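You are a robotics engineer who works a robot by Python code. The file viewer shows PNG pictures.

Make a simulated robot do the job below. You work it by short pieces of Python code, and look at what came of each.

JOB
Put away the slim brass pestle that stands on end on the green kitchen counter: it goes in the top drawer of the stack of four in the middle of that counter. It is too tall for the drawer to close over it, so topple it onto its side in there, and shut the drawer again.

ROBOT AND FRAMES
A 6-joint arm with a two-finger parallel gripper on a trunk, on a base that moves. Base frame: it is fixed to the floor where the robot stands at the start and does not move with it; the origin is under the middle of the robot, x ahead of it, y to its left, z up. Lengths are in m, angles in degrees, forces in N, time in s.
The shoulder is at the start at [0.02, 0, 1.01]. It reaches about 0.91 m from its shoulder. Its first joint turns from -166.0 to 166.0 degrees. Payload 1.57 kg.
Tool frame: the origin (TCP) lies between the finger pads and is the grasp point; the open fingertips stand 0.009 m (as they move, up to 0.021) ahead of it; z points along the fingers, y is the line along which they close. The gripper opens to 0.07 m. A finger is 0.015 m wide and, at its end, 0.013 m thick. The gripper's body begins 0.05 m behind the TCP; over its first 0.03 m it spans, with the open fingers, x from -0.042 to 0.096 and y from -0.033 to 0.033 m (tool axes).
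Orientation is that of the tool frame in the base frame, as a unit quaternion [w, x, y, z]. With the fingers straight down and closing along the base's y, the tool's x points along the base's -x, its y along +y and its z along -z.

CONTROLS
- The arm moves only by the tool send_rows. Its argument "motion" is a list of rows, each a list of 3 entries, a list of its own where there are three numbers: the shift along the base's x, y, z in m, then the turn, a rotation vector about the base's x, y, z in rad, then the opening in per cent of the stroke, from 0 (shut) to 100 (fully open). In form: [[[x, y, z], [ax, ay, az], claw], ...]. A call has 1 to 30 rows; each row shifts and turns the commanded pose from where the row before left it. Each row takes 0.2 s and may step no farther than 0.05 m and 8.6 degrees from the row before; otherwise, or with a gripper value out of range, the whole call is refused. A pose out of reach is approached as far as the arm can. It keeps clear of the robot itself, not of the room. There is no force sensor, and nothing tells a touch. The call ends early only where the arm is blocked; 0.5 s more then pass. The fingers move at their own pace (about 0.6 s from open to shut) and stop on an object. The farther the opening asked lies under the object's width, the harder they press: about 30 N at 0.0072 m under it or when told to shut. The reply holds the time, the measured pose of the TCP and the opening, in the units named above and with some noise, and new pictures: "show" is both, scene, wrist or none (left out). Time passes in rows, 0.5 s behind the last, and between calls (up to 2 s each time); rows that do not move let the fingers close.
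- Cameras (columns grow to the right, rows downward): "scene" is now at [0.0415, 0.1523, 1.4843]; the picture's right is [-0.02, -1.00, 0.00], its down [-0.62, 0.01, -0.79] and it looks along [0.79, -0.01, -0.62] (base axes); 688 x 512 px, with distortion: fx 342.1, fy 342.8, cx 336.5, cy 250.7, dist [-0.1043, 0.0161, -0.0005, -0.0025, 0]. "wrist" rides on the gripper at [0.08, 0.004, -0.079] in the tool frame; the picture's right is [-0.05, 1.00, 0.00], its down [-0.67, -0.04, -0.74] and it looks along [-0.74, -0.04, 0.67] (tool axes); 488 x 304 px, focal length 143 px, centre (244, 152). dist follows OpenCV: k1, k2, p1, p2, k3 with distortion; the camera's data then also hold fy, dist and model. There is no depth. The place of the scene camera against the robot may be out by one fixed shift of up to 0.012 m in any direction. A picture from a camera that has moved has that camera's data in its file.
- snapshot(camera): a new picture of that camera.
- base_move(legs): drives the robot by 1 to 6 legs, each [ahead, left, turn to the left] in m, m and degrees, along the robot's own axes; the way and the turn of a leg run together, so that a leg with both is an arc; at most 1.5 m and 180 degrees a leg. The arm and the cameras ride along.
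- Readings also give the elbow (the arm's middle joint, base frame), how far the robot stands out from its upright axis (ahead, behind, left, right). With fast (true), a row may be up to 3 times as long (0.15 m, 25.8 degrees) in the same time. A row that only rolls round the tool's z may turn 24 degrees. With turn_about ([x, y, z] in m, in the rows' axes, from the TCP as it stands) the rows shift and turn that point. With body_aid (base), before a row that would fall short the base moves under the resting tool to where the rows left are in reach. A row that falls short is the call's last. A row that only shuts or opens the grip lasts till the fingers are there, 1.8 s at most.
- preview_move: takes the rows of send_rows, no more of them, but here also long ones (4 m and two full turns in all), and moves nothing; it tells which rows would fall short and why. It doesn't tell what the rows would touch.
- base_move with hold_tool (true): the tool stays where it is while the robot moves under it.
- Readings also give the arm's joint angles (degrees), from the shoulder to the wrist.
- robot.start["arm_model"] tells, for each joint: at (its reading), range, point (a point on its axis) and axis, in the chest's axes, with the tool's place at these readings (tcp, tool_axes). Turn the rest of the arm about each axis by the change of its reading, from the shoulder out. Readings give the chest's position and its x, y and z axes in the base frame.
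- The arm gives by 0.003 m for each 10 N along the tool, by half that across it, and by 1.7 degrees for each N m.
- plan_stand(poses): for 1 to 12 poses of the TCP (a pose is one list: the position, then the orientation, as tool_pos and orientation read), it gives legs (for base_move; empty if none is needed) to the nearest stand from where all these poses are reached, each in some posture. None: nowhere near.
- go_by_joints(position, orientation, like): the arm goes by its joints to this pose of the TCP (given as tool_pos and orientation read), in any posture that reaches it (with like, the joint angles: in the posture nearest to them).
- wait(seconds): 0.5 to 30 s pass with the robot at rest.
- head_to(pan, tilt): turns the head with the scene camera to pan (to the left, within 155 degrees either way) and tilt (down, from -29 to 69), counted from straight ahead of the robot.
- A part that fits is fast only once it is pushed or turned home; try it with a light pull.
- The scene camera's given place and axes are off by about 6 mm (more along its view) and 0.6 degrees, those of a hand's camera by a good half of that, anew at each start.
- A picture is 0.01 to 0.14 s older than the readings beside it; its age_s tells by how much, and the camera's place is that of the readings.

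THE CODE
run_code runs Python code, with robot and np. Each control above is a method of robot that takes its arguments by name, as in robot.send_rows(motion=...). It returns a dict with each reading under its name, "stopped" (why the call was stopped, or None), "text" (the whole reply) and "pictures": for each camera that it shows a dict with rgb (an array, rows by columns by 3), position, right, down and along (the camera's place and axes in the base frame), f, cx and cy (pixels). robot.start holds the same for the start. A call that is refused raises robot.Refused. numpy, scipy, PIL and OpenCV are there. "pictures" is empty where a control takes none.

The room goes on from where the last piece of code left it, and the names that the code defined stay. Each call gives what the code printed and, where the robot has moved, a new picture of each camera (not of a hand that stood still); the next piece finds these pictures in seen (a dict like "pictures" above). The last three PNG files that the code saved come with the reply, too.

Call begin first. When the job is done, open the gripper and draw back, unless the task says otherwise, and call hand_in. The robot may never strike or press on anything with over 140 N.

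Request:
begin()

```text
The code runs in /workdir/runs/start0.
t: 0.0
tool_pos: [0.4133, -0.1743, 1.1311]
orientation: [0.0, 0.001, 1.0, 0.0]
finger_gap: 0.0697
joint angles: [23.9, 5.4, 0.0, 97.6, 0.0, 77.0, -23.9]
elbow: [0.0864, -0.0271, 1.3651]
robot x, y, heading: [-0.0032, 0.0006, -0.0]
stands out: [0.465, 0.33, 0.286, 0.286]
chest position: [0.0004, -0.0001, 1.0083]
chest axes: [[1.0, 0.0, -0.0009], [0.0, 1.0, -0.0002], [0.0009, 0.0002, 1.0]]
head pan, tilt: [-1.0, 38.2]
at 0 s; pictures: scene, wrist
```

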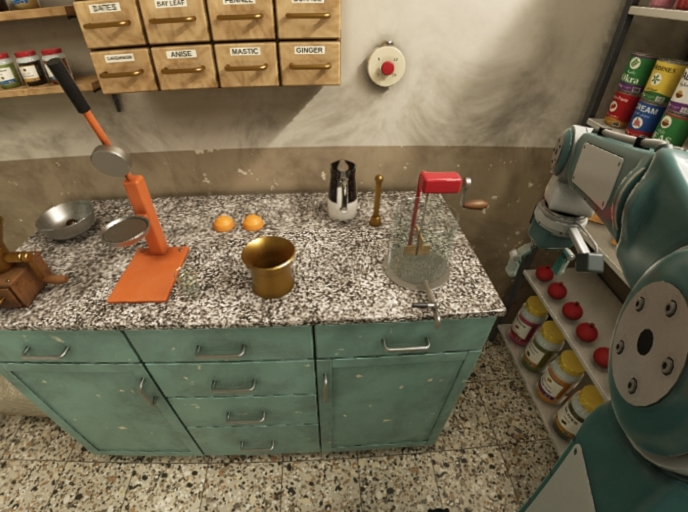

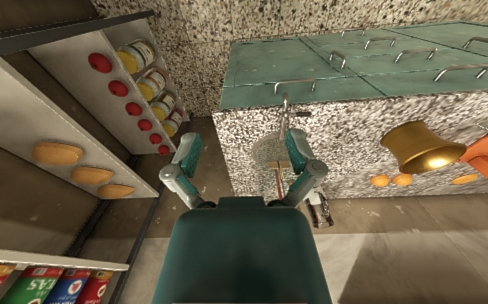

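```python
import json
for k,v in robot.start.items():
    if k=='pictures':
        for c,p in v.items():
            print(c,{a:(b if a!='rgb' else b.shape) for a,b in p.items()})
    else: print(k,v)
from PIL import Image
im=Image.fromarray(robot.start['pictures']['scene']['rgb'])
im.resize((1376,1024),Image.LANCZOS).save('a.png')
im.crop((280,130,520,370)).resize((960,960),Image.LANCZOS).save('b.png')
```

```text
stopped None
text t: 0.0
tool_pos: [0.4133, -0.1743, 1.1311]
orientation: [0.0, 0.001, 1.0, 0.0]
finger_gap: 0.0697
joint angles: [23.9, 5.4, 0.0, 97.6, 0.0, 77.0, -23.9]
elbow: [0.0864, -0.0271, 1.3651]
robot x, y, heading: [-0.0032, 0.0006, -0.0]
stands out: [0.465, 0.33, 0.286, 0.286]
chest position: [0.0004, -0.0001, 1.0083]
chest axes: [[1.0, 0.0, -0.0009], [0.0, 1.0, -0.0002], [0.0009, 0.0002, 1.0]]
head pan, tilt: [-1.0, 38.2]
t 0.0
tool_pos [0.4133, -0.1743, 1.1311]
orientation [0.0, 0.001, 1.0, 0.0]
finger_gap 0.0697
joint angles [23.9, 5.4, 0.0, 97.6, 0.0, 77.0, -23.9]
elbow [0.0864, -0.0271, 1.3651]
robot x, y, heading [-0.0032, 0.0006, -0.0]
stands out [0.465, 0.33, 0.286, 0.286]
chest position [0.0004, -0.0001, 1.0083]
chest axes [[1.0, 0.0, -0.0009], [0.0, 1.0, -0.0002], [0.0009, 0.0002, 1.0]]
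head pan, tilt [-1.0, 38.2]
scene {'position': array([0.0415, 0.1523, 1.4843]), 'right': array([-1.680e-02, -9.999e-01,  2.000e-04]), 'down': array([-0.619 ,  0.0103, -0.7853]), 'along': array([ 0.7852, -0.0133, -0.6191]), 'f': 342.1, 'cx': 336.5, 'cy': 250.7, 'fy': 342.8, 'dist': array([-0.1043,  0.0161, -0.0005, -0.0025,  0.    ]), 'model': 'radial', 'age_s': 0.044, 'rgb': (512, 688, 3)}
wrist {'position': array([ 0.3321, -0.1699,  1.2084]), 'right': array([0.0523, 0.9987, 0.001 ]), 'down': array([ 0.6662, -0.0356,  0.7449]), 'along': array([ 0.7439, -0.0384, -0.6672]), 'f': 143.3, 'cx': 244.0, 'cy': 152.0, 'age_s': 0.02, 'rgb': (304, 488, 3)}
arm_model {'at': [23.91, 5.37, 0.0, 97.59, 0.02, 77.0, -23.9], 'range': [[-164.0, 164.0], [-84.0, 118.0], [0.0, 0.0], [2.0, 147.0], [-164.0, 164.0], [-115.0, 115.0], [-172.0, 172.0]], 'point': [[0.0192, -0.0001, -0.1664], [0.0191, -0.0002, 0.0011], [0.0283, -0.0043, 0.1093], [0.0843, -0.0293, 0.3582], [0.1941, -0.078, 0.3697], [0.411, -0.1741, 0.3153], [0.4111, -0.1741, 0.2453]], 'axis': [[0.0009, 0.0002, -1.0], [0.4054, 0.9142, 0.0005], [0.0, 0.0, 0.0], [0.4054, 0.9142, 0.0005], [0.8911, -0.395, -0.2236], [0.4054, 0.9141, 0.0009], [0.0017, 0.0002, -1.0]], 'slides': [False, False, False, False, False, False, False], 'tcp': [0.4113, -0.1741, 0.1242], 'tool_axes': [[-1.0, 0.0003, -0.0017], [0.0003, 1.0, 0.0002], [0.0017, 0.0002, -1.0]]}
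at 0 s; pictures: a.png, b.png
```

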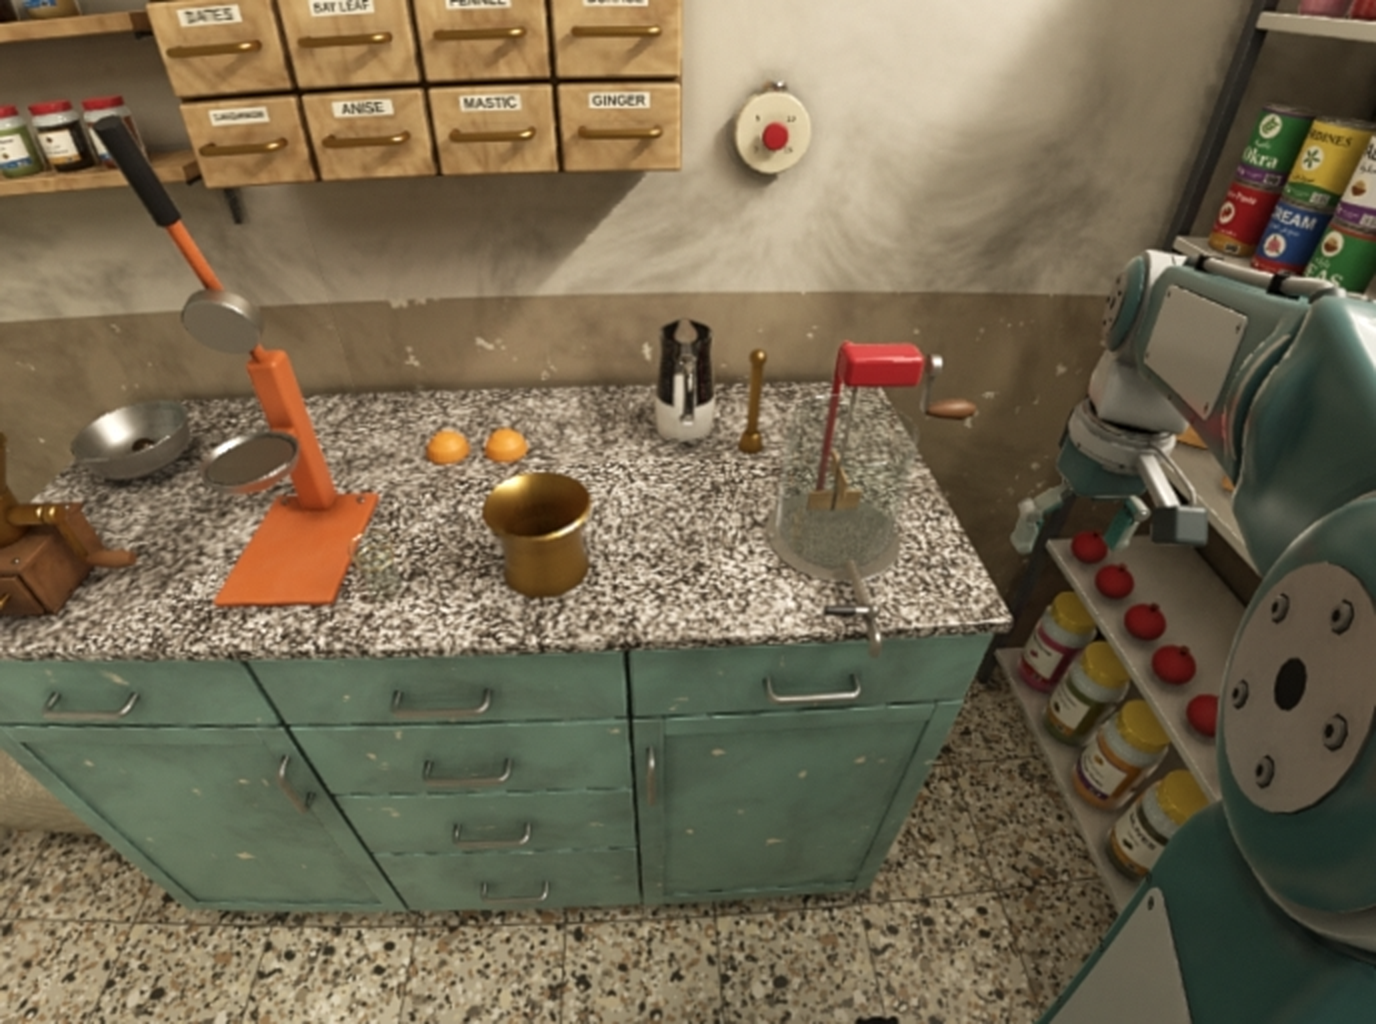

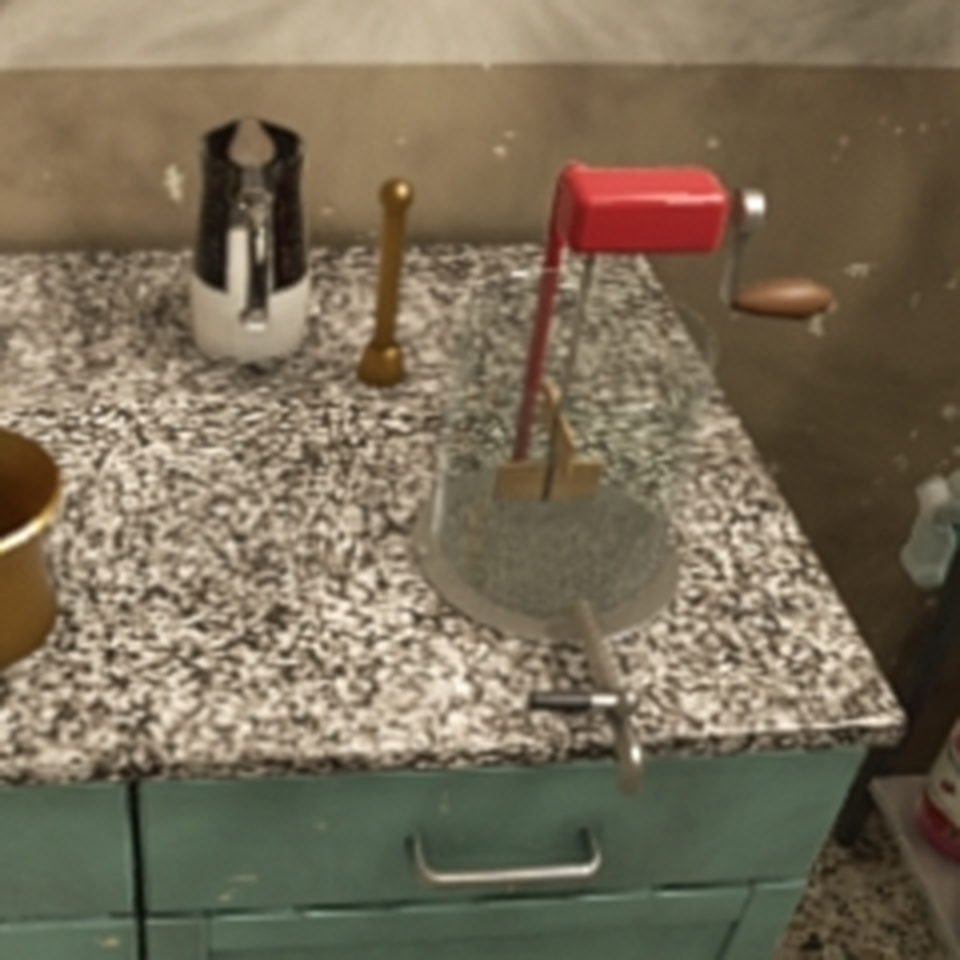

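```python
import cv2
from scipy.spatial.transform import Rotation as Rot
def ray(p,u,v):
    fx=p['f']; fy=p.get('fy',fx)
    if 'dist' in p and p['dist'] is not None:
        K=np.array([[fx,0,p['cx']],[0,fy,p['cy']],[0,0,1.]])
        x,y=cv2.undistortPointsIter(np.array([[[u,v]]],float),K,np.array(p['dist'],float),None,None,(3,100,1e-9))[0,0]
    else: x=(u-p['cx'])/fx; y=(v-p['cy'])/fy
    d=np.array(p['along'])+x*np.array(p['right'])+y*np.array(p['down'])
    return np.array(p['position'],float),d/np.linalg.norm(d)
def proj(p,X):
    X=np.array(X,float).reshape(-1,3)-np.array(p['position'])
    c=np.stack([X@np.array(p['right']),X@np.array(p['down']),X@np.array(p['along'])],1)
    fx=p['f']; fy=p.get('fy',fx)
    K=np.array([[fx,0,p['cx']],[0,fy,p['cy']],[0,0,1.]])
    return cv2.projectPoints(c,np.zeros(3),np.zeros(3),K,np.array(p.get('dist',np.zeros(5)),float))[0].reshape(-1,2)
def hit(p,u,v,val,ax=2):
    o,d=ray(p,u,v); return o+d*(val-o[ax])/d[ax]
def tri(obs):
    A=np.zeros((3,3));b=np.zeros(3);rs=[]
    for p,u,v in obs:
        o,d=ray(p,u,v);M=np.eye(3)-np.outer(d,d);A+=M;b+=M@o;rs.append((o,M))
    X=np.linalg.solve(A,b)
    return X,[round(float(np.linalg.norm(M@(X-o))),4) for o,M in rs]
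def crop(p,box,s,name,grid=True):
    from PIL import ImageDraw
    im=Image.fromarray(p['rgb']).crop(box); im=im.resize((int(im.width*s),int(im.height*s)),Image.BICUBIC)
    if grid:
        d=ImageDraw.Draw(im); st=10 if s>=6 else 20
        for u in range((box[0]//st+1)*st,box[2],st):
            x=(u+.5-box[0])*s; d.line([(x,0),(x,8)],fill=(255,255,0)); d.text((x+2,8),str(u),fill=(255,255,0))
        for v in range((box[1]//st+1)*st,box[3],st):
            y=(v+.5-box[1])*s; d.line([(0,y),(8,y)],fill=(255,255,0)); d.text((10,y-5),str(v),fill=(255,255,0))
    im.save(name)
np.set_printoptions(precision=4,suppress=True)
S0=robot.start['pictures']['scene'];W0=robot.start['pictures']['wrist']
crop(W0,(200,0,488,240),4,'a.png')
```

```text
at 0 s; pictures: a.png
```

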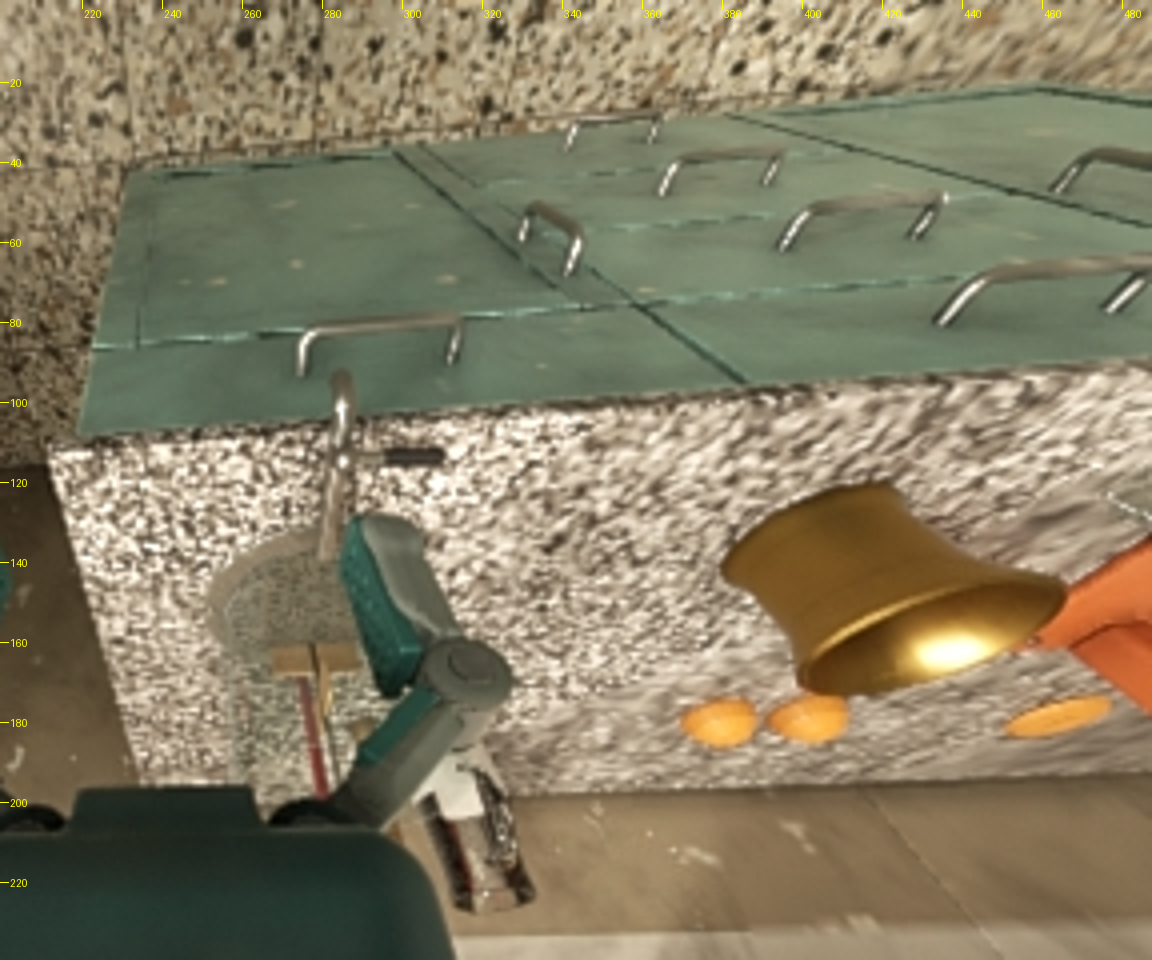

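```python
print('corner',tri([(S0,506,310),(W0,211.5,112)]))
print('rh R foot',tri([(S0,427,338.5),(W0,274.5,93)]))
print('rh L foot',tri([(S0,384,340),(W0,311.5,90)]))
print('mh R foot',tri([(S0,244,345.5),(W0,433.5,80)]))
print('mh L foot',tri([(S0,198,346.5),(W0,476,77)]))
print('orange R',tri([(S0,253,222),(W0,379.5,180)]))
print('orange L',tri([(S0,223.5,223),(W0,402,179)]))
print('jug top',tri([(S0,342,163),(W0,321,226)]))
print('tap',tri([(S0,413,305),(W0,310,113.5)]))
crop(S0,(100,300,360,470),4,'a.png')
crop(S0,(340,160,420,240),10,'b.png')
```

```text
corner (array([ 0.5379, -0.254 ,  0.9008]), [0.0138, 0.0138])
rh R foot (array([ 0.5476, -0.0844,  0.7948]), [0.011, 0.011])
rh L foot (array([0.5449, 0.0236, 0.7954]), [0.0117, 0.0117])
mh R foot (array([0.537 , 0.3655, 0.7895]), [0.0118, 0.0118])
mh L foot (array([0.5351, 0.4796, 0.7879]), [0.0114, 0.0114])
orange R (array([0.9243, 0.3981, 0.889 ]), [0.0127, 0.0127])
orange L (array([0.9194, 0.4895, 0.8898]), [0.0128, 0.0128])
jug top (array([1.021 , 0.1218, 1.0428]), [0.0089, 0.0089])
tap (array([ 0.5352, -0.025 ,  0.9292]), [0.0114, 0.0114])
at 0 s; pictures: a.png, b.png
```

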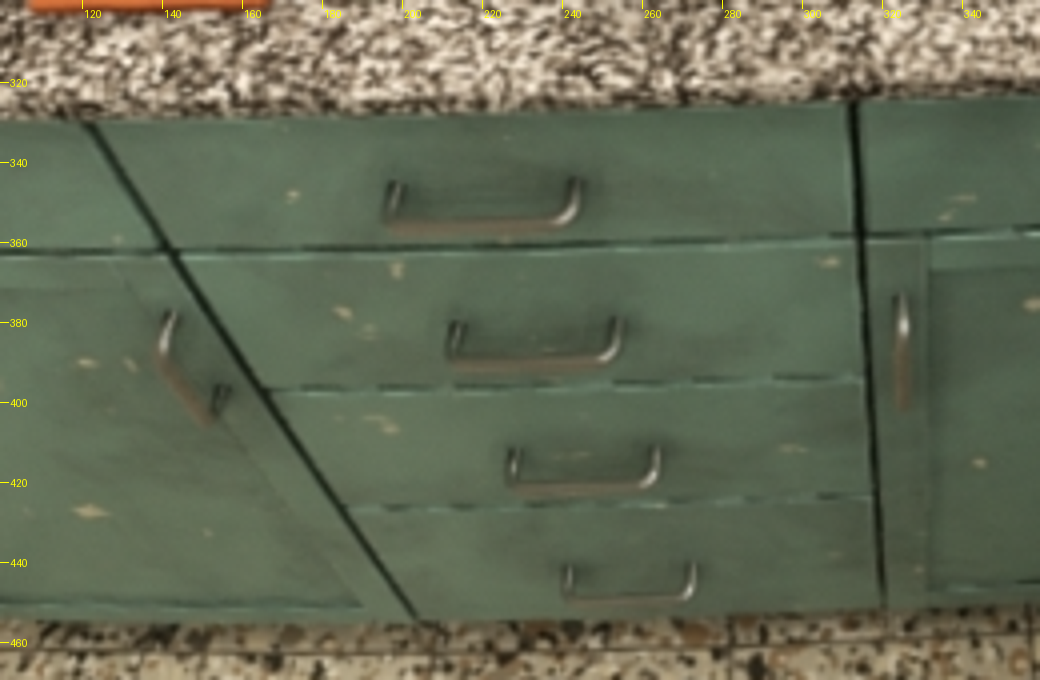

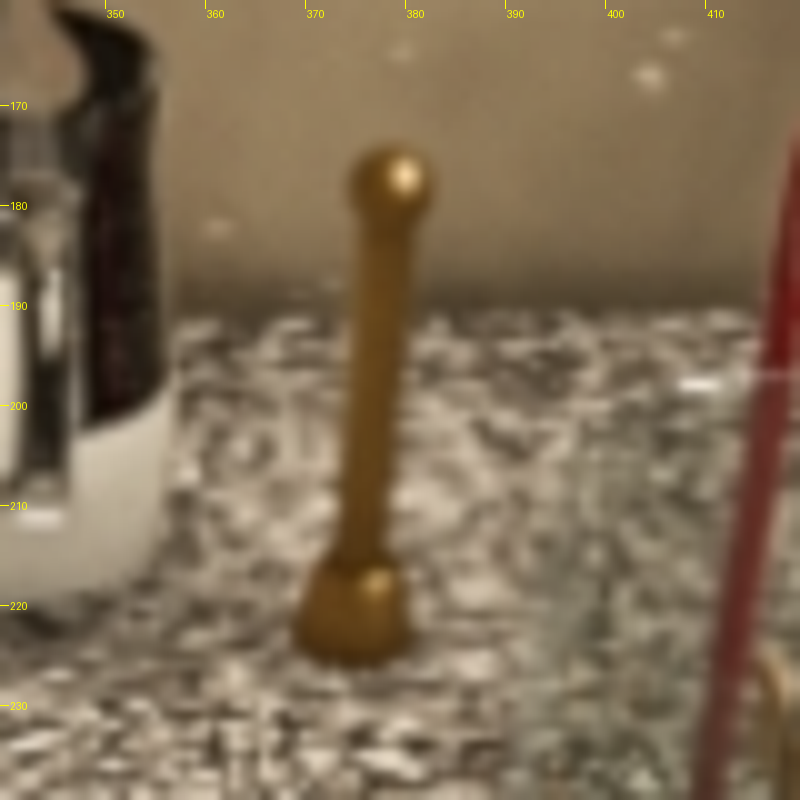

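```python
views={}
for pan,tilt in [(55,45),(120,45),(0,69),(-60,55)]:
    r=robot.head_to(pan=pan,tilt=tilt); views[(pan,tilt)]=r['pictures']['scene']
    print({k:v for k,v in r['pictures']['scene'].items() if k in('position','along')})
ims=[v['rgb'] for v in views.values()]
Image.fromarray(np.vstack([np.hstack(ims[:2]),np.hstack(ims[2:])])).save('a.png')
r=robot.head_to(pan=20,tilt=42)
print(r['text'])
```

```text
{'position': array([-0.0048,  0.2309,  1.4727]), 'along': array([ 0.4046,  0.5783, -0.7084])}
{'position': array([-0.1058,  0.2352,  1.4728]), 'along': array([-0.3546,  0.6109, -0.7079])}
{'position': array([0.0038, 0.1539, 1.44  ]), 'along': array([ 0.362 , -0.0007, -0.9322])}
{'position': array([-0.0174,  0.0826,  1.4574]), 'along': array([ 0.2867, -0.4966, -0.8192])}
t: 9.4
tool_pos: [0.4134, -0.174, 1.1312]
orientation: [-0.001, 0.001, 1.0, 0.0]
finger_gap: 0.0697
joint angles: [23.9, 5.4, 0.0, 97.6, 0.0, 77.1, -23.8]
elbow: [0.0864, -0.0271, 1.3651]
robot x, y, heading: [-0.0032, 0.0006, -0.0]
stands out: [0.465, 0.33, 0.3, 0.286]
chest position: [0.0004, -0.0001, 1.0083]
chest axes: [[1.0, 0.0, -0.0009], [0.0, 1.0, -0.0002], [0.0009, 0.0002, 1.0]]
head pan, tilt: [19.9, 42.1]
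at 9 s; pictures: scene, wrist, a.png
```

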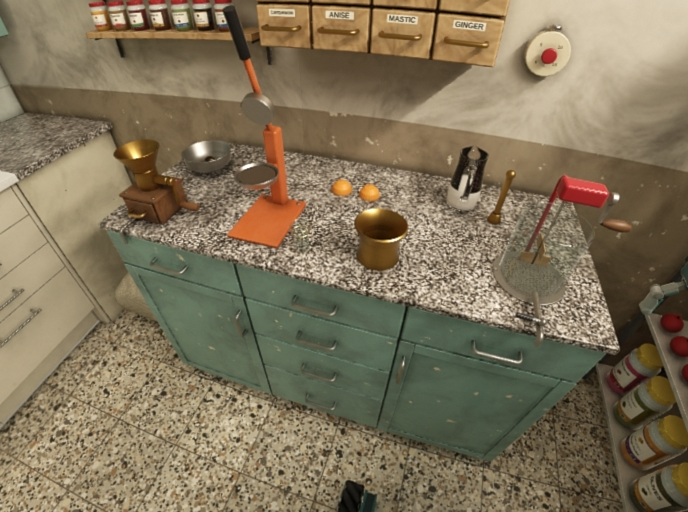

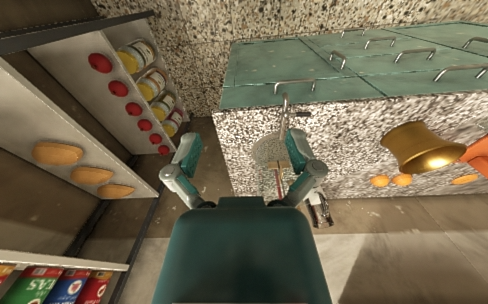

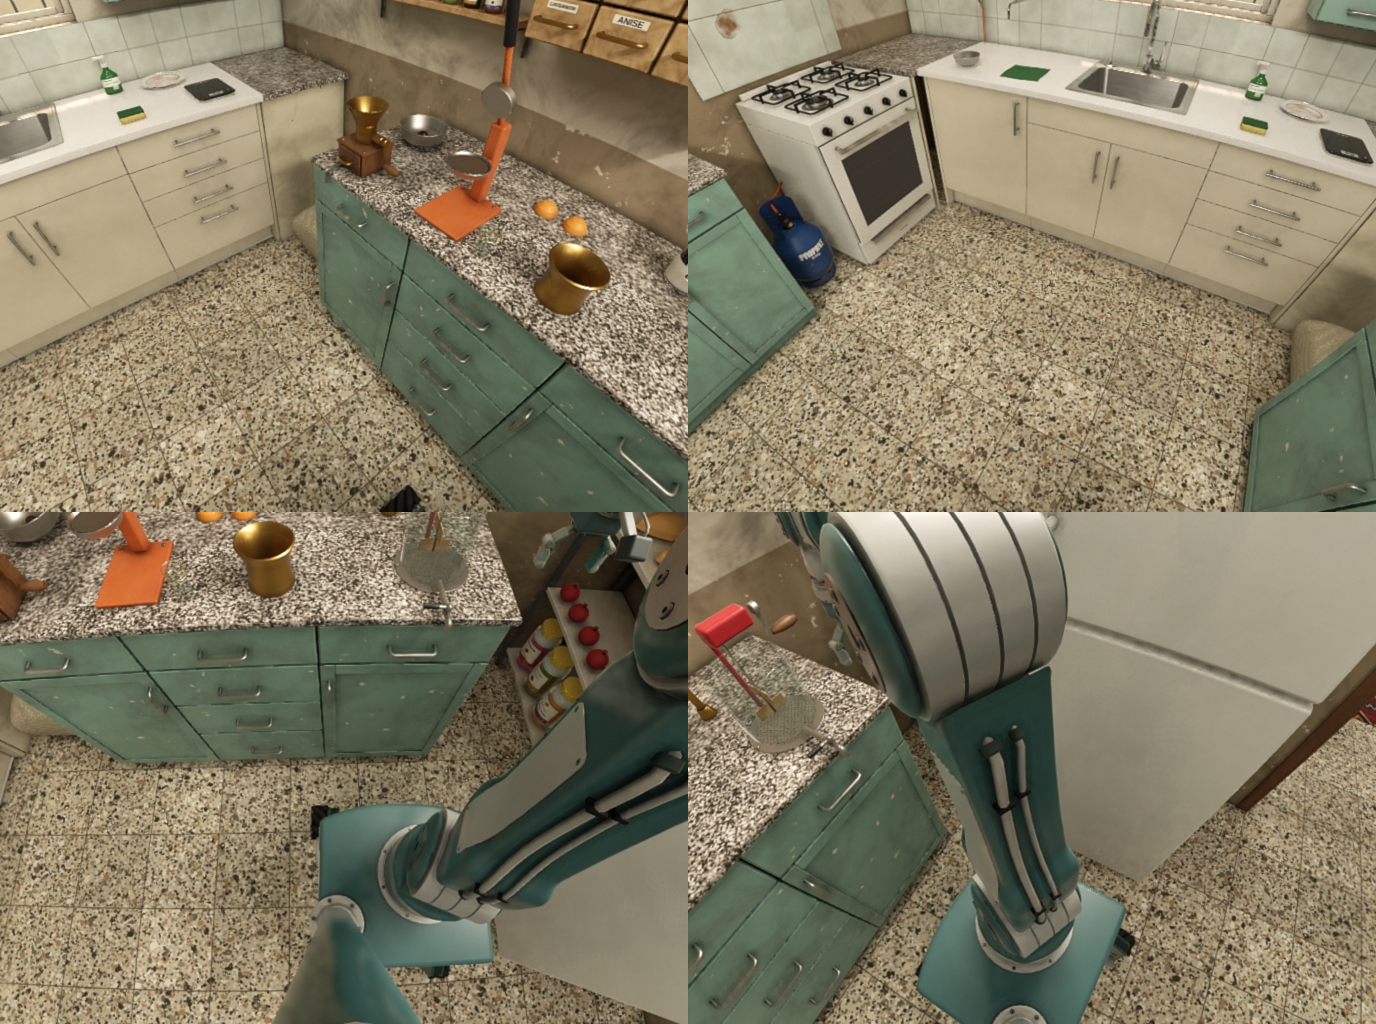

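```python
V=views[(0,69)];V2=views[(-60,55)];V3=views[(55,45)];S1=seen['scene']
print('plate FL',tri([(V,322,302),(V2,918-688,985-512)]))
print('plate BR',tri([(V,494,448),(V2,1125-688,905-512)]))
for z in(0.8,0.7): print(z,hit(V,322,302,z),hit(V,494,448,z),hit(V,380,291,z))
print('wheel',hit(V,312,295,0.08))
print('fridge floor',hit(V2,1140-688,880-512,0),hit(V2,1075-688,852-512,0))
print('shelf',hit(S0,498,327,0.1),hit(S1,598,366,0.1))
print('cab floor',hit(S0,435,446,0),hit(S0,95,455,0),hit(V,120,760-512,0),hit(V,425,755-512,0))
for z in (0.88,0.9):
    print(z,'pestle',hit(S0,374.7,222.5,z),'mortar',hit(S0,273,281,z),'jug',hit(S0,342.5,209,z),'churn',hit(S0,417,268,z),'corner',hit(S0,506,310,z),'back',hit(S0,380,191,z))
    b=hit(S0,374.7,222.5,z); print(' top',hit(S0,378.7,174,b[0],0))
    b=hit(S0,417,268,z); print(' churn top',hit(S0,440,174,b[0],0))
AM=robot.start['arm_model']
def fk(q,full=False):
    R=np.eye(3);t=np.zeros(3);pts=[]
    for i in range(7):
        a=np.array(AM['axis'][i]);p=np.array(AM['point'][i])
        pts.append(R@p+t)
        if np.linalg.norm(a)<.5: continue
        Ri=Rot.from_rotvec(a/np.linalg.norm(a)*np.radians(q[i]-AM['at'][i])).as_matrix()
        t=R@(p-Ri@p)+t;R=R@Ri
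    P=R@np.array(AM['tcp'])+t;T=R@np.array(AM['tool_axes']).T
    return (P,T,pts) if full else (P,T)
print(fk([0,0,0,90,0,0,0],True))
```

```text
plate FL (array([0.1877, 0.1897, 0.6088]), [0.0033, 0.0033])
plate BR (array([-0.1273, -0.1601,  0.7062]), [0.0031, 0.0031])
0.8 [0.148  0.1811 0.8   ] [-0.113 -0.119  0.8  ] [0.1691 0.0697 0.8   ]
0.7 [0.1705 0.1853 0.7   ] [-0.1313 -0.1616  0.7   ] [0.1949 0.0565 0.7   ]
wheel [0.3391 0.2528 0.08  ]
fridge floor [-0.2438 -0.5192  0.    ] [ 0.0565 -0.4956  0.    ]
shelf [ 1.1401 -0.7118  0.1   ] [ 1.13   -0.7105  0.1   ]
cab floor [ 0.6014 -0.2706  0.    ] [0.5582 1.1531 0.    ] [ 0.5777  1.1711 -0.    ] [ 0.6002 -0.2541  0.    ]
0.88 pestle [0.9511 0.0148 0.88  ] mortar [0.6849 0.3047 0.88  ] jug [1.0347 0.1152 0.88  ] churn [ 0.729  -0.0769  0.88  ] corner [ 0.5713 -0.2647  0.88  ] back [ 1.16   -0.0272  0.88  ]
 top [0.9511 0.0142 1.0484]
 churn top [ 0.729  -0.0893  1.1554]
0.9 pestle [0.921  0.0194 0.9   ] mortar [0.6636 0.2997 0.9   ] jug [1.0019 0.1164 0.9   ] churn [ 0.7062 -0.0693  0.9   ] corner [ 0.5538 -0.2509  0.9   ] back [ 1.123  -0.0213  0.9   ]
 top [0.921  0.0188 1.0628]
 churn top [ 0.7062 -0.0813  1.1663]
(array([ 0.6057, -0.0003,  0.4019]), array([[ 0.0009,  0.0001,  1.    ],
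       [ 0.0002,  1.    , -0.0001],
       [-1.    ,  0.0002,  0.0009]]), [array([ 0.0192, -0.0001, -0.1664]), array([ 0.0191, -0.0002,  0.0011]), array([ 0.019 , -0.0002,  0.1098]), array([ 0.0567, -0.0002,  0.3633]), array([ 0.1712, -0.0002,  0.4015]), array([ 0.4146, -0.0002,  0.4017]), array([ 0.4846, -0.0002,  0.4018])])
at 9 s; pictures: none, as the robot has not moved
```

```python
def q2R(q): return Rot.from_quat([q[1],q[2],q[3],q[0]]).as_matrix()
def R2q(R):
    x,y,z,w=Rot.from_matrix(R).as_quat(); return [float(w),float(x),float(y),float(z)]
last=r; grip=100
def cur(): return np.array(last['tool_pos']),q2R(last['orientation'])
def rows_to(P,R=None,g=None,step=0.04,astep=7,frm=None):
    p0,R0=cur() if frm is None else frm
    if R is None: R=R0
    d=np.array(P,float)-p0; rv=Rot.from_matrix(R@R0.T).as_rotvec()
    n=max(1,int(np.ceil(max(np.linalg.norm(d)/step,np.degrees(np.linalg.norm(rv))/astep))))
    return [[(d/n).tolist(),(rv/n).tolist(),grip if g is None else g] for _ in range(n)]
def brief(r):
    print('t',r['t'],'pos',r['tool_pos'],'q',r['orientation'],'gap',r['finger_gap'],'j',r['joint angles'],'base',r['robot x, y, heading'],'stopped',r['stopped'])
def send(rows,show=None,**kw):
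    global last,grip
    for i in range(0,len(rows),30):
        a=dict(motion=rows[i:i+30],**kw)
        if show and i+30>=len(rows): a['show']=show
        last=robot.send_rows(**a); grip=rows[min(i+29,len(rows)-1)][2]
        if last['stopped']: print(last['text']); break
    brief(last); return last
def move(P,R=None,g=None,step=0.04,astep=7,show=None): return send(rows_to(P,R,g,step,astep),show)
def ori(yaw,tilt,roll=0):
    # fingers point to azimuth yaw, tilt degrees below the horizontal; roll 0: camera below/behind
    R0=np.array([[-1,0,0],[0,1,0],[0,0,-1.]])
    return Rot.from_euler('z',yaw,degrees=True).as_matrix()@Rot.from_euler('y',-(90-tilt),degrees=True).as_matrix()@R0@Rot.from_euler('z',roll,degrees=True).as_matrix()
def shot():
    global last
    last=robot.wait(seconds=0.5)
    p=robot.snapshot(camera='wrist')['pictures']['wrist']; p=dict(p); p['tcp'],p['R']=cur(); return p
WS=[shot()]
for P,R in [((0.42,0.0,1.13),ori(0,90)),((0.44,0.15,1.10),ori(0,90)),((0.44,0.30,1.08),ori(15,90)),((0.40,0.42,1.0),ori(0,90))]:
    move(P,R); WS.append(shot())
ims=[w['rgb'] for w in WS[1:]]
Image.fromarray(np.vstack([np.hstack(ims[:2]),np.hstack(ims[2:])])).resize((1464,912),Image.BICUBIC).save('a.png')
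```

```text
t 12.0 pos [0.4221, -0.001, 1.1333] q [0.0, 0.001, 1.0, 0.0] gap 0.0697 j [0.1, 1.0, 0.0, 102.3, 0.0, 76.7, -0.1] base [-0.0032, 0.0006, -0.0] stopped None
t 13.8 pos [0.4374, 0.1527, 1.0993] q [-0.001, 0.0, 1.0, -0.002] gap 0.0697 j [-19.9, 8.3, 0.0, 98.9, -0.1, 72.8, 20.0] base [-0.0031, 0.0007, -0.0] stopped None
t 15.6 pos [0.4389, 0.2959, 1.0804] q [0.003, -0.132, 0.991, 0.0] gap 0.0697 j [-35.2, 19.3, 0.0, 87.4, -0.2, 73.1, 20.1] base [-0.0032, 0.0005, -0.0] stopped None
t 17.4 pos [0.4015, 0.4219, 1.0005] q [0.001, 0.001, 1.0, 0.0] gap 0.0697 j [-47.8, 31.6, 0.0, 81.6, 0.0, 66.5, 47.8] base [-0.0032, 0.0006, -0.0] stopped None
at 18 s; pictures: scene, wrist, a.png
```

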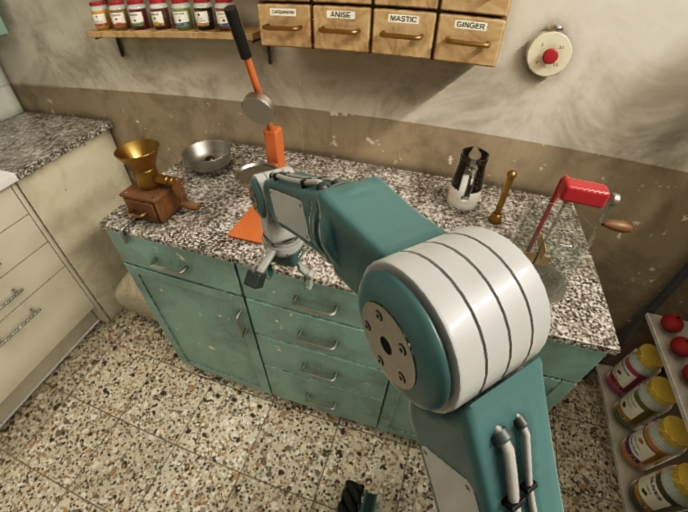

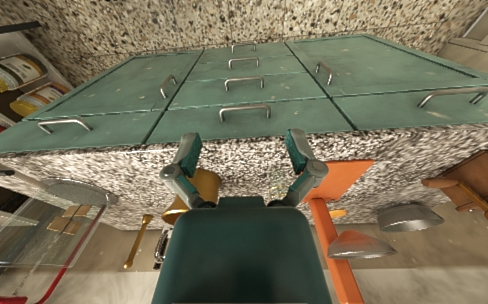

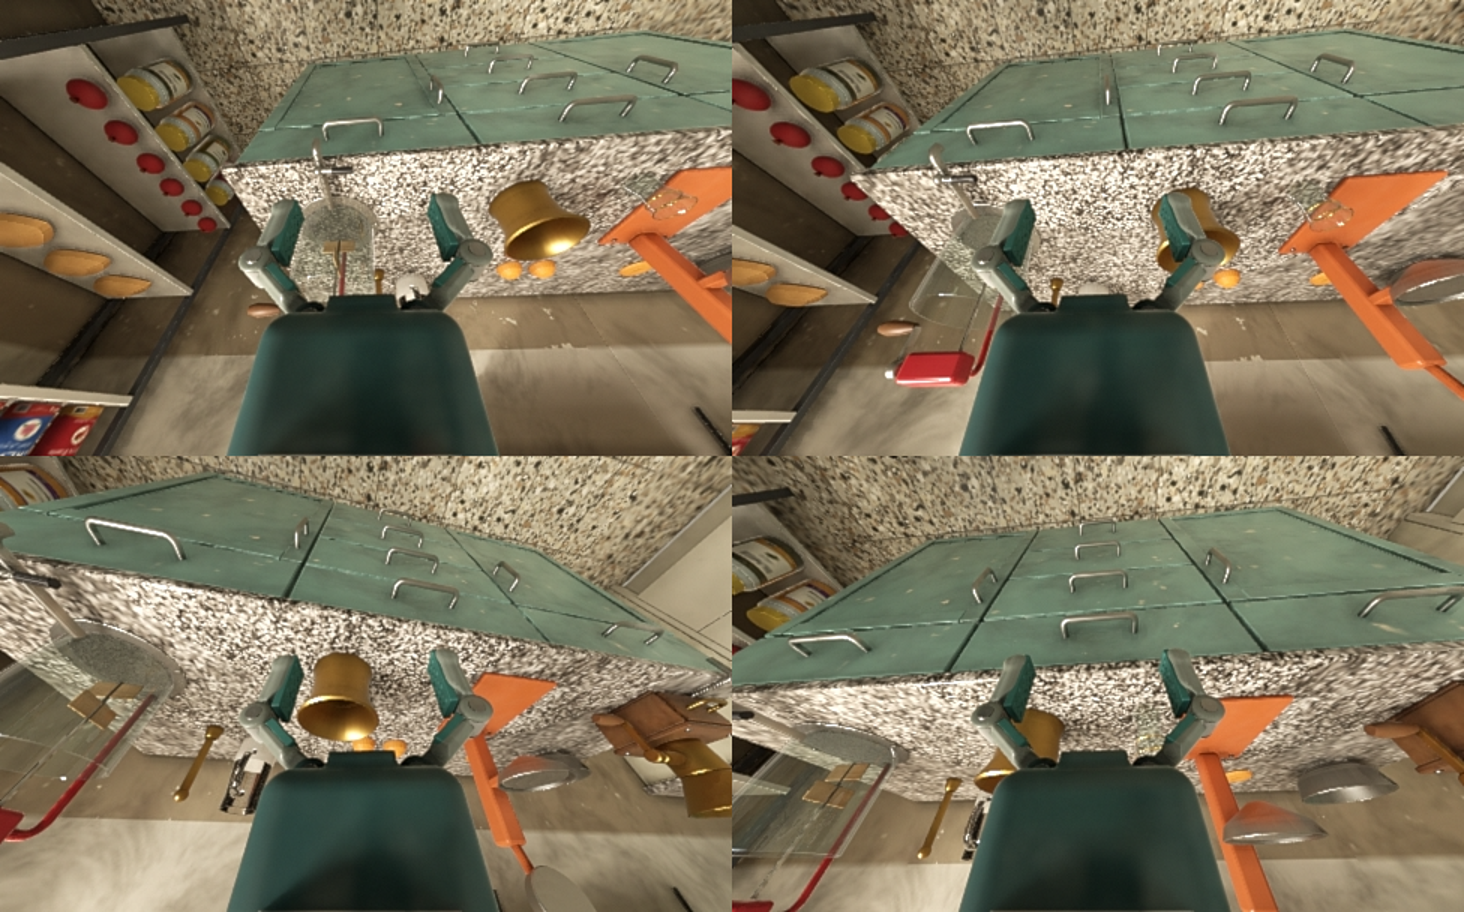

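```python
for i in range(5):
    print(i,proj(WS[i],[[0.56,0.365,0.785],[0.56,0.48,0.785],[0.94,0.02,0.89],[0.94,0.02,1.05]]).round(0).tolist())
crop(WS[4],(110,80,310,290),5,'a.png')
crop(WS[3],(90,60,330,250),5,'b.png')
crop(WS[2],(190,40,400,210),5,'c.png')
```

```text
0 [[425.0, 91.0], [466.0, 89.0], [292.0, 187.0], [302.0, 225.0]]
1 [[368.0, 91.0], [407.0, 89.0], [255.0, 187.0], [257.0, 224.0]]
2 [[322.0, 93.0], [364.0, 91.0], [221.0, 192.0], [216.0, 233.0]]
3 [[259.0, 105.0], [296.0, 112.0], [148.0, 188.0], [126.0, 234.0]]
4 [[225.0, 130.0], [269.0, 128.0], [155.0, 220.0], [136.0, 269.0]]
at 18 s; pictures: a.png, b.png, c.png
```

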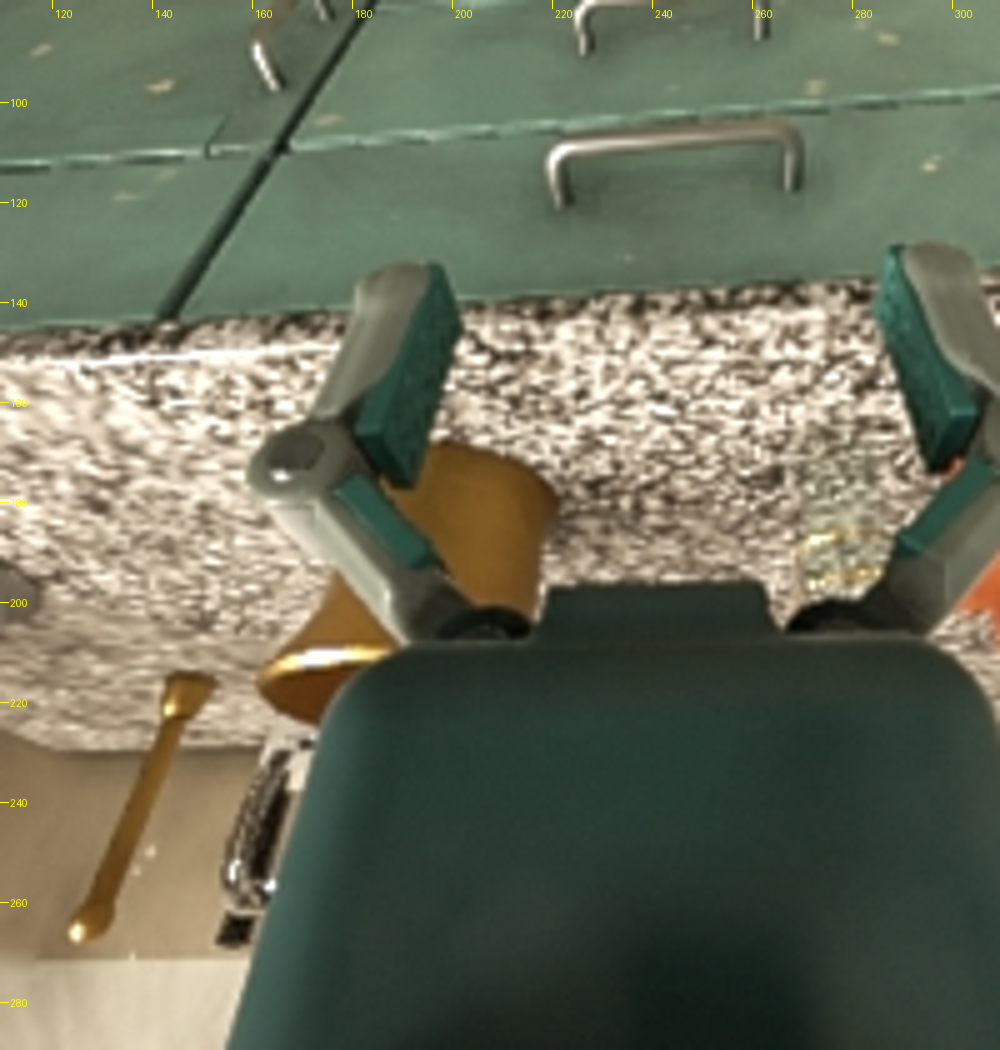

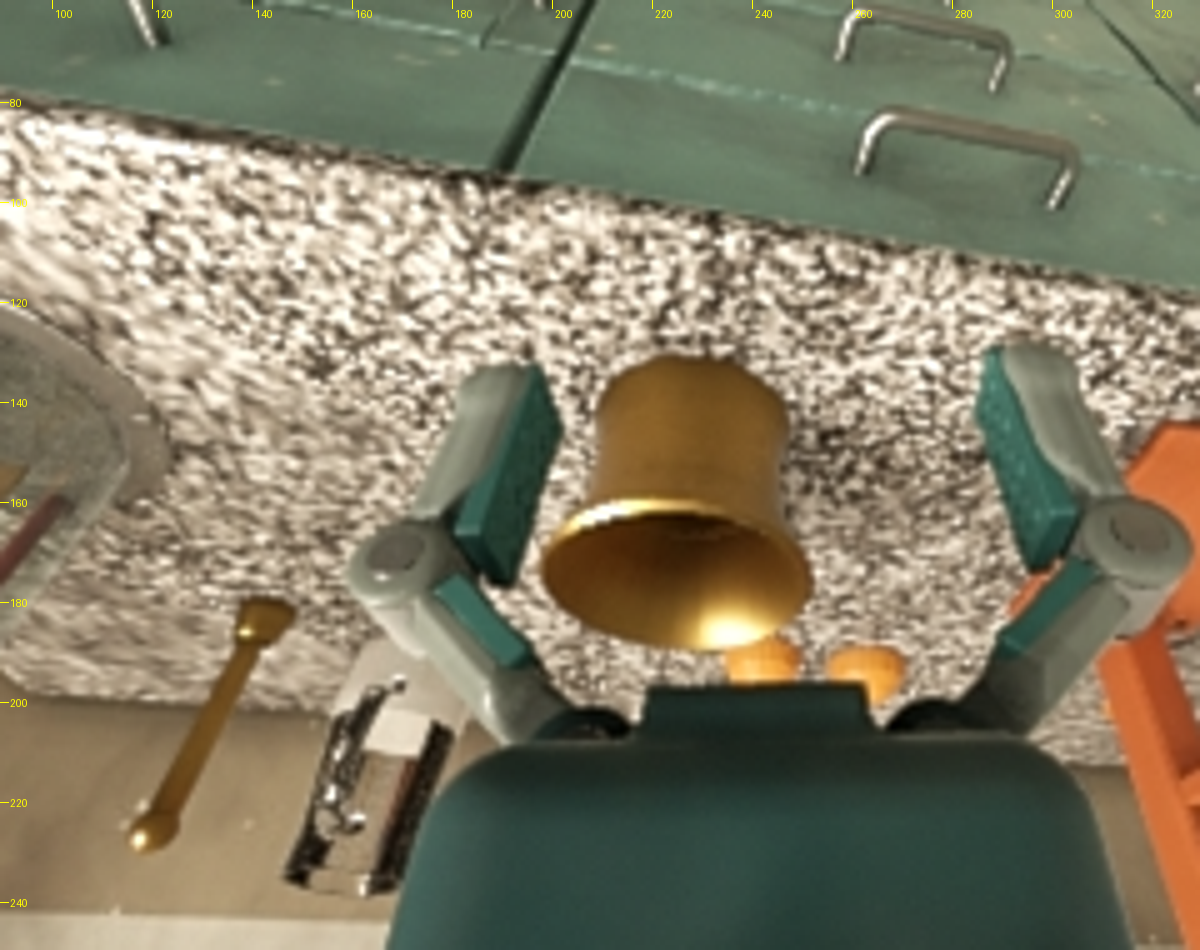

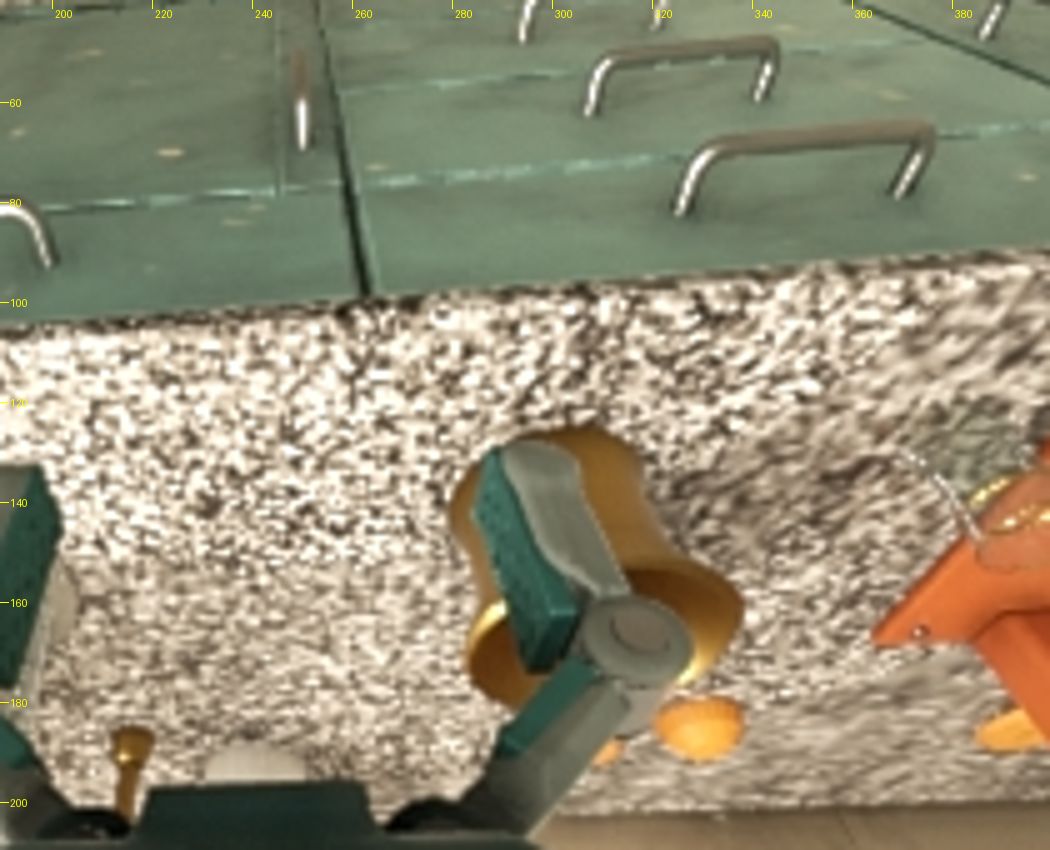

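```python
print('R foot',tri([(WS[0],433.5,80),(WS[2],325.5,82),(WS[3],261.5,94),(WS[4],222,120.5)]))
print('L foot',tri([(WS[0],476,77),(WS[2],369,78.5),(WS[3],300,101),(WS[4],268,117.5)]))
print('R corner',tri([(WS[0],445,67.5),(WS[2],331.5,69),(WS[3],265.5,83.5),(WS[4],221,110)]))
print('L corner',tri([(WS[2],374.5,65.5),(WS[3],304,90),(WS[4],267.5,106)]))
print('seam R',tri([(WS[0],357.5,75.5),(WS[2],259,76),(WS[3],202,71),(WS[4],165,109)]))
print('pestle base',tri([(WS[2],216,187.5),(WS[3],142.5,182),(WS[4],147,216.5)]))
print('pestle base+scene',tri([(WS[2],216,187.5),(WS[3],142.5,182),(WS[4],147,216.5),(S0,374.7,222.5)]))
print('knob',tri([(WS[3],120.5,225.5),(WS[4],127.5,263.5),(S0,378.5,178)]))
for w in WS: print(w['position'],w['tcp'],w['R'].T@(w['position']-w['tcp']),w['R'].T@w['along'])
```

```text
R foot (array([0.5288, 0.3624, 0.785 ]), [0.0024, 0.0011, 0.0005, 0.002])
L foot (array([0.5265, 0.4743, 0.7842]), [0.0018, 0.0004, 0.0005, 0.0021])
R corner (array([0.4984, 0.3648, 0.785 ]), [0.0042, 0.0023, 0.0018, 0.0029])
L corner (array([0.4963, 0.4703, 0.7841]), [0.0005, 0.0013, 0.0016])
seam R (array([0.5325, 0.1914, 0.7124]), [0.0013, 0.0016, 0.0015, 0.0021])
pestle base (array([0.9001, 0.0078, 0.8873]), [0.001, 0.0009, 0.0012])
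pestle base+scene (array([0.9013, 0.0119, 0.8928]), [0.0074, 0.0066, 0.0052, 0.0191])
knob (array([0.9091, 0.0114, 1.0412]), [0.0085, 0.0077, 0.0157])
[ 0.3323 -0.1696  1.2085] [ 0.4134 -0.174   1.1312] [ 0.0813  0.0042 -0.0771] [-0.7447 -0.037   0.6664]
[0.3419 0.0028 1.2119] [ 0.4222 -0.0009  1.1332] [ 0.0805  0.0035 -0.0785] [-0.7438 -0.0386  0.6672]
[0.3571 0.1556 1.1787] [0.4377 0.1526 1.1009] [ 0.0808  0.0028 -0.0776] [-0.7449 -0.0402  0.6659]
[0.359  0.2791 1.1571] [0.4391 0.2961 1.08  ] [ 0.0813  0.0045 -0.0776] [-0.7416 -0.0408  0.6696]
[0.3214 0.4254 1.0788] [0.4025 0.4224 0.9993] [ 0.0811  0.0032 -0.0795] [-0.7461 -0.0365  0.6648]
at 18 s; pictures: none, as the robot has not moved
```

```python
from scipy.optimize import least_squares
idx=[0,1,3,4,5,6]
lo=np.array([AM['range'][i][0] for i in idx]);hi=np.array([AM['range'][i][1] for i in idx])
def ik(P,R,q0,base=(0,0,0)):
    Rb=Rot.from_euler('z',base[2],degrees=True).as_matrix()
    Pl=Rb.T@(np.array(P)-np.array([base[0],base[1],1.0083]));Rl=Rb.T@R
    def f(x):
        q=np.zeros(7);q[idx]=x;p,T=fk(q)
        return np.r_[p-Pl,0.2*Rot.from_matrix(T@Rl.T).as_rotvec()]
    s=least_squares(f,np.clip(np.array(q0,float)[idx],lo+.1,hi-.1),bounds=(lo,hi))
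    q=np.zeros(7);q[idx]=s.x
    return q.round(1),round(float(np.linalg.norm(s.fun)),4)
for base in [(0,0,0),(-0.15,0.1,0),(-0.25,0.2,0)]:
  for roll in (90,-90):
    q=last['joint angles']
    for x in (0.42,0.496,0.38,0.26):
        q,e=ik((x,0.418,0.785),ori(0,10,roll),q,base); print(base,roll,x,q,e)
print(proj(WS[4],WS[4]['tcp']))
```

```text
(0, 0, 0) 90 0.42 [-63.1  61.    0.  103.3  66.5 -73.2  75.3] 0.0
(0, 0, 0) 90 0.496 [-55.4  63.5   0.   94.9  60.6 -68.4  71. ] 0.0
(0, 0, 0) 90 0.38 [-67.6  60.    0.  106.6  70.3 -75.1  77.3] 0.0
(0, 0, 0) 90 0.26 [-82.8  58.6   0.  112.6  84.5 -79.   81.1] 0.0
(0, 0, 0) -90 0.42 [ -63.1   61.     0.   103.3 -113.5   73.2   75.3] 0.0
(0, 0, 0) -90 0.496 [ -55.4   63.6    0.    94.9 -119.4   68.4   71. ] 0.0
(0, 0, 0) -90 0.38 [ -67.6   60.     0.   106.6 -109.7   75.1   77.3] 0.0
(0, 0, 0) -90 0.26 [-82.8  58.6   0.  112.6 -95.5  79.   81.1] 0.0
(-0.15, 0.1, 0) 90 0.42 [-41.3  61.8   0.  100.5  44.9 -67.   77.4] 0.0
(-0.15, 0.1, 0) 90 0.496 [-36.   66.3   0.   87.   42.4 -59.1  72.1] 0.0
(-0.15, 0.1, 0) 90 0.38 [-44.6  60.1   0.  106.5  47.1 -70.6  80. ] 0.0
(-0.15, 0.1, 0) 90 0.26 [-57.5  57.1   0.  120.6  57.9 -78.7  88. ] 0.0
(-0.15, 0.1, 0) -90 0.42 [ -41.3   61.8    0.   100.5 -135.1   67.    77.4] 0.0
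(-0.15, 0.1, 0) -90 0.496 [ -36.    66.3    0.    87.  -137.6   59.1   72.1] 0.0
(-0.15, 0.1, 0) -90 0.38 [ -44.6   60.1    0.   106.5 -132.8   70.6   80. ] 0.0
(-0.15, 0.1, 0) -90 0.26 [ -57.5   57.1    0.   120.6 -122.1   78.7   88. ] 0.0
(-0.25, 0.2, 0) 90 0.42 [-25.2  63.8   0.   94.1  28.9 -60.3  79.4] 0.0
(-0.25, 0.2, 0) 90 0.496 [-22.1  70.2   0.   76.7  28.9 -49.8  74.4] 0.0
(-0.25, 0.2, 0) 90 0.38 [-27.3  61.4   0.  101.9  29.8 -65.2  81.6] 0.0
(-0.25, 0.2, 0) 90 0.26 [-35.8  57.1   0.  121.3  36.  -78.6  89. ] 0.0
(-0.25, 0.2, 0) -90 0.42 [ -25.3   63.8    0.    94.1 -151.1   60.3   79.4] 0.0
(-0.25, 0.2, 0) -90 0.496 [ -22.1   70.2    0.    76.7 -151.1   49.9   74.4] 0.0
(-0.25, 0.2, 0) -90 0.38 [ -27.3   61.4    0.   101.9 -150.2   65.2   81.6] 0.0
(-0.25, 0.2, 0) -90 0.26 [ -35.8   57.1    0.   121.3 -144.    78.6   89. ] 0.0
[[244.989  145.1514]]
at 18 s; pictures: none, as the robot has not moved
```

```python
def basepose():
    return last['robot x, y, heading']
def world(q):
    C=np.array(last['chest axes']).T;c=np.array(last['chest position'])
    p,T,pts=fk(q,True); return c+C@p,C@T,[c+C@x for x in pts]
def jpath(q0,q1,n=None):
    q0=np.array(q0,float);q1=np.array(q1,float)
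    if n is None: n=int(np.ceil(np.abs(q1-q0).max()/5))+1
    ps=[world(q0+(q1-q0)*s) for s in np.linspace(0,1,n+1)]
    rows=[[(b[0]-a[0]).tolist(),Rot.from_matrix(b[1]@a[1].T).as_rotvec().tolist(),grip] for a,b in zip(ps[:-1],ps[1:])]
    return rows,ps
move((0.33,0.42,0.98),ori(0,90))
qa=last['joint angles']
qb,e=ik((0.36,0.418,0.80),ori(0,10,-90),[-63,61,0,103,-113,73,75]);print(qb,e)
rows,ps=jpath(qa,qb)
for p,T,pts in ps[::3]: print(p,'cam',p+T@[0.1,0,-0.08],'wrist',pts[5])
print(len(rows),max(np.linalg.norm(r[0]) for r in rows),max(np.degrees(np.linalg.norm(r[1])) for r in rows))
print(robot.preview_move(motion=rows)['text'])
```

```text
t 18.7 pos [0.329, 0.4174, 0.9787] q [0.0, 0.001, 1.0, 0.0] gap 0.0697 j [-53.5, 25.5, 0.0, 95.2, 0.0, 59.1, 53.4] base [-0.0033, 0.0006, -0.0] stopped None
[ -70.    57.4    0.   109.3 -107.3   75.7   77.1] 0.0
[0.3273 0.4186 0.9794] cam [0.2272 0.4183 1.0592] wrist [0.3269 0.4184 1.1705]
[0.3339 0.3907 0.9373] cam [0.2265 0.3959 1.007 ] wrist [0.3137 0.4334 1.1225]
[0.3441 0.3675 0.9062] cam [0.2295 0.3716 0.9632] wrist [0.2973 0.4441 1.0749]
[0.3565 0.3527 0.8838] cam [0.2361 0.3486 0.9272] wrist [0.2783 0.4503 1.0282]
[0.3687 0.3488 0.8669] cam [0.2459 0.3297 0.8979] wrist [0.2573 0.4521 0.9829]
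[0.3773 0.3564 0.8521] cam [0.2574 0.317  0.8733] wrist [0.2348 0.4493 0.9392]
[0.3793 0.3746 0.8362] cam [0.2687 0.3119 0.8513] wrist [0.2113 0.4419 0.8975]
[0.3714 0.4005 0.8164] cam [0.2775 0.3144 0.8297] wrist [0.1873 0.4302 0.8583]
23 0.018159124434425983 5.264704942611731
every row is in reach
at 19 s; pictures: scene, wrist
```

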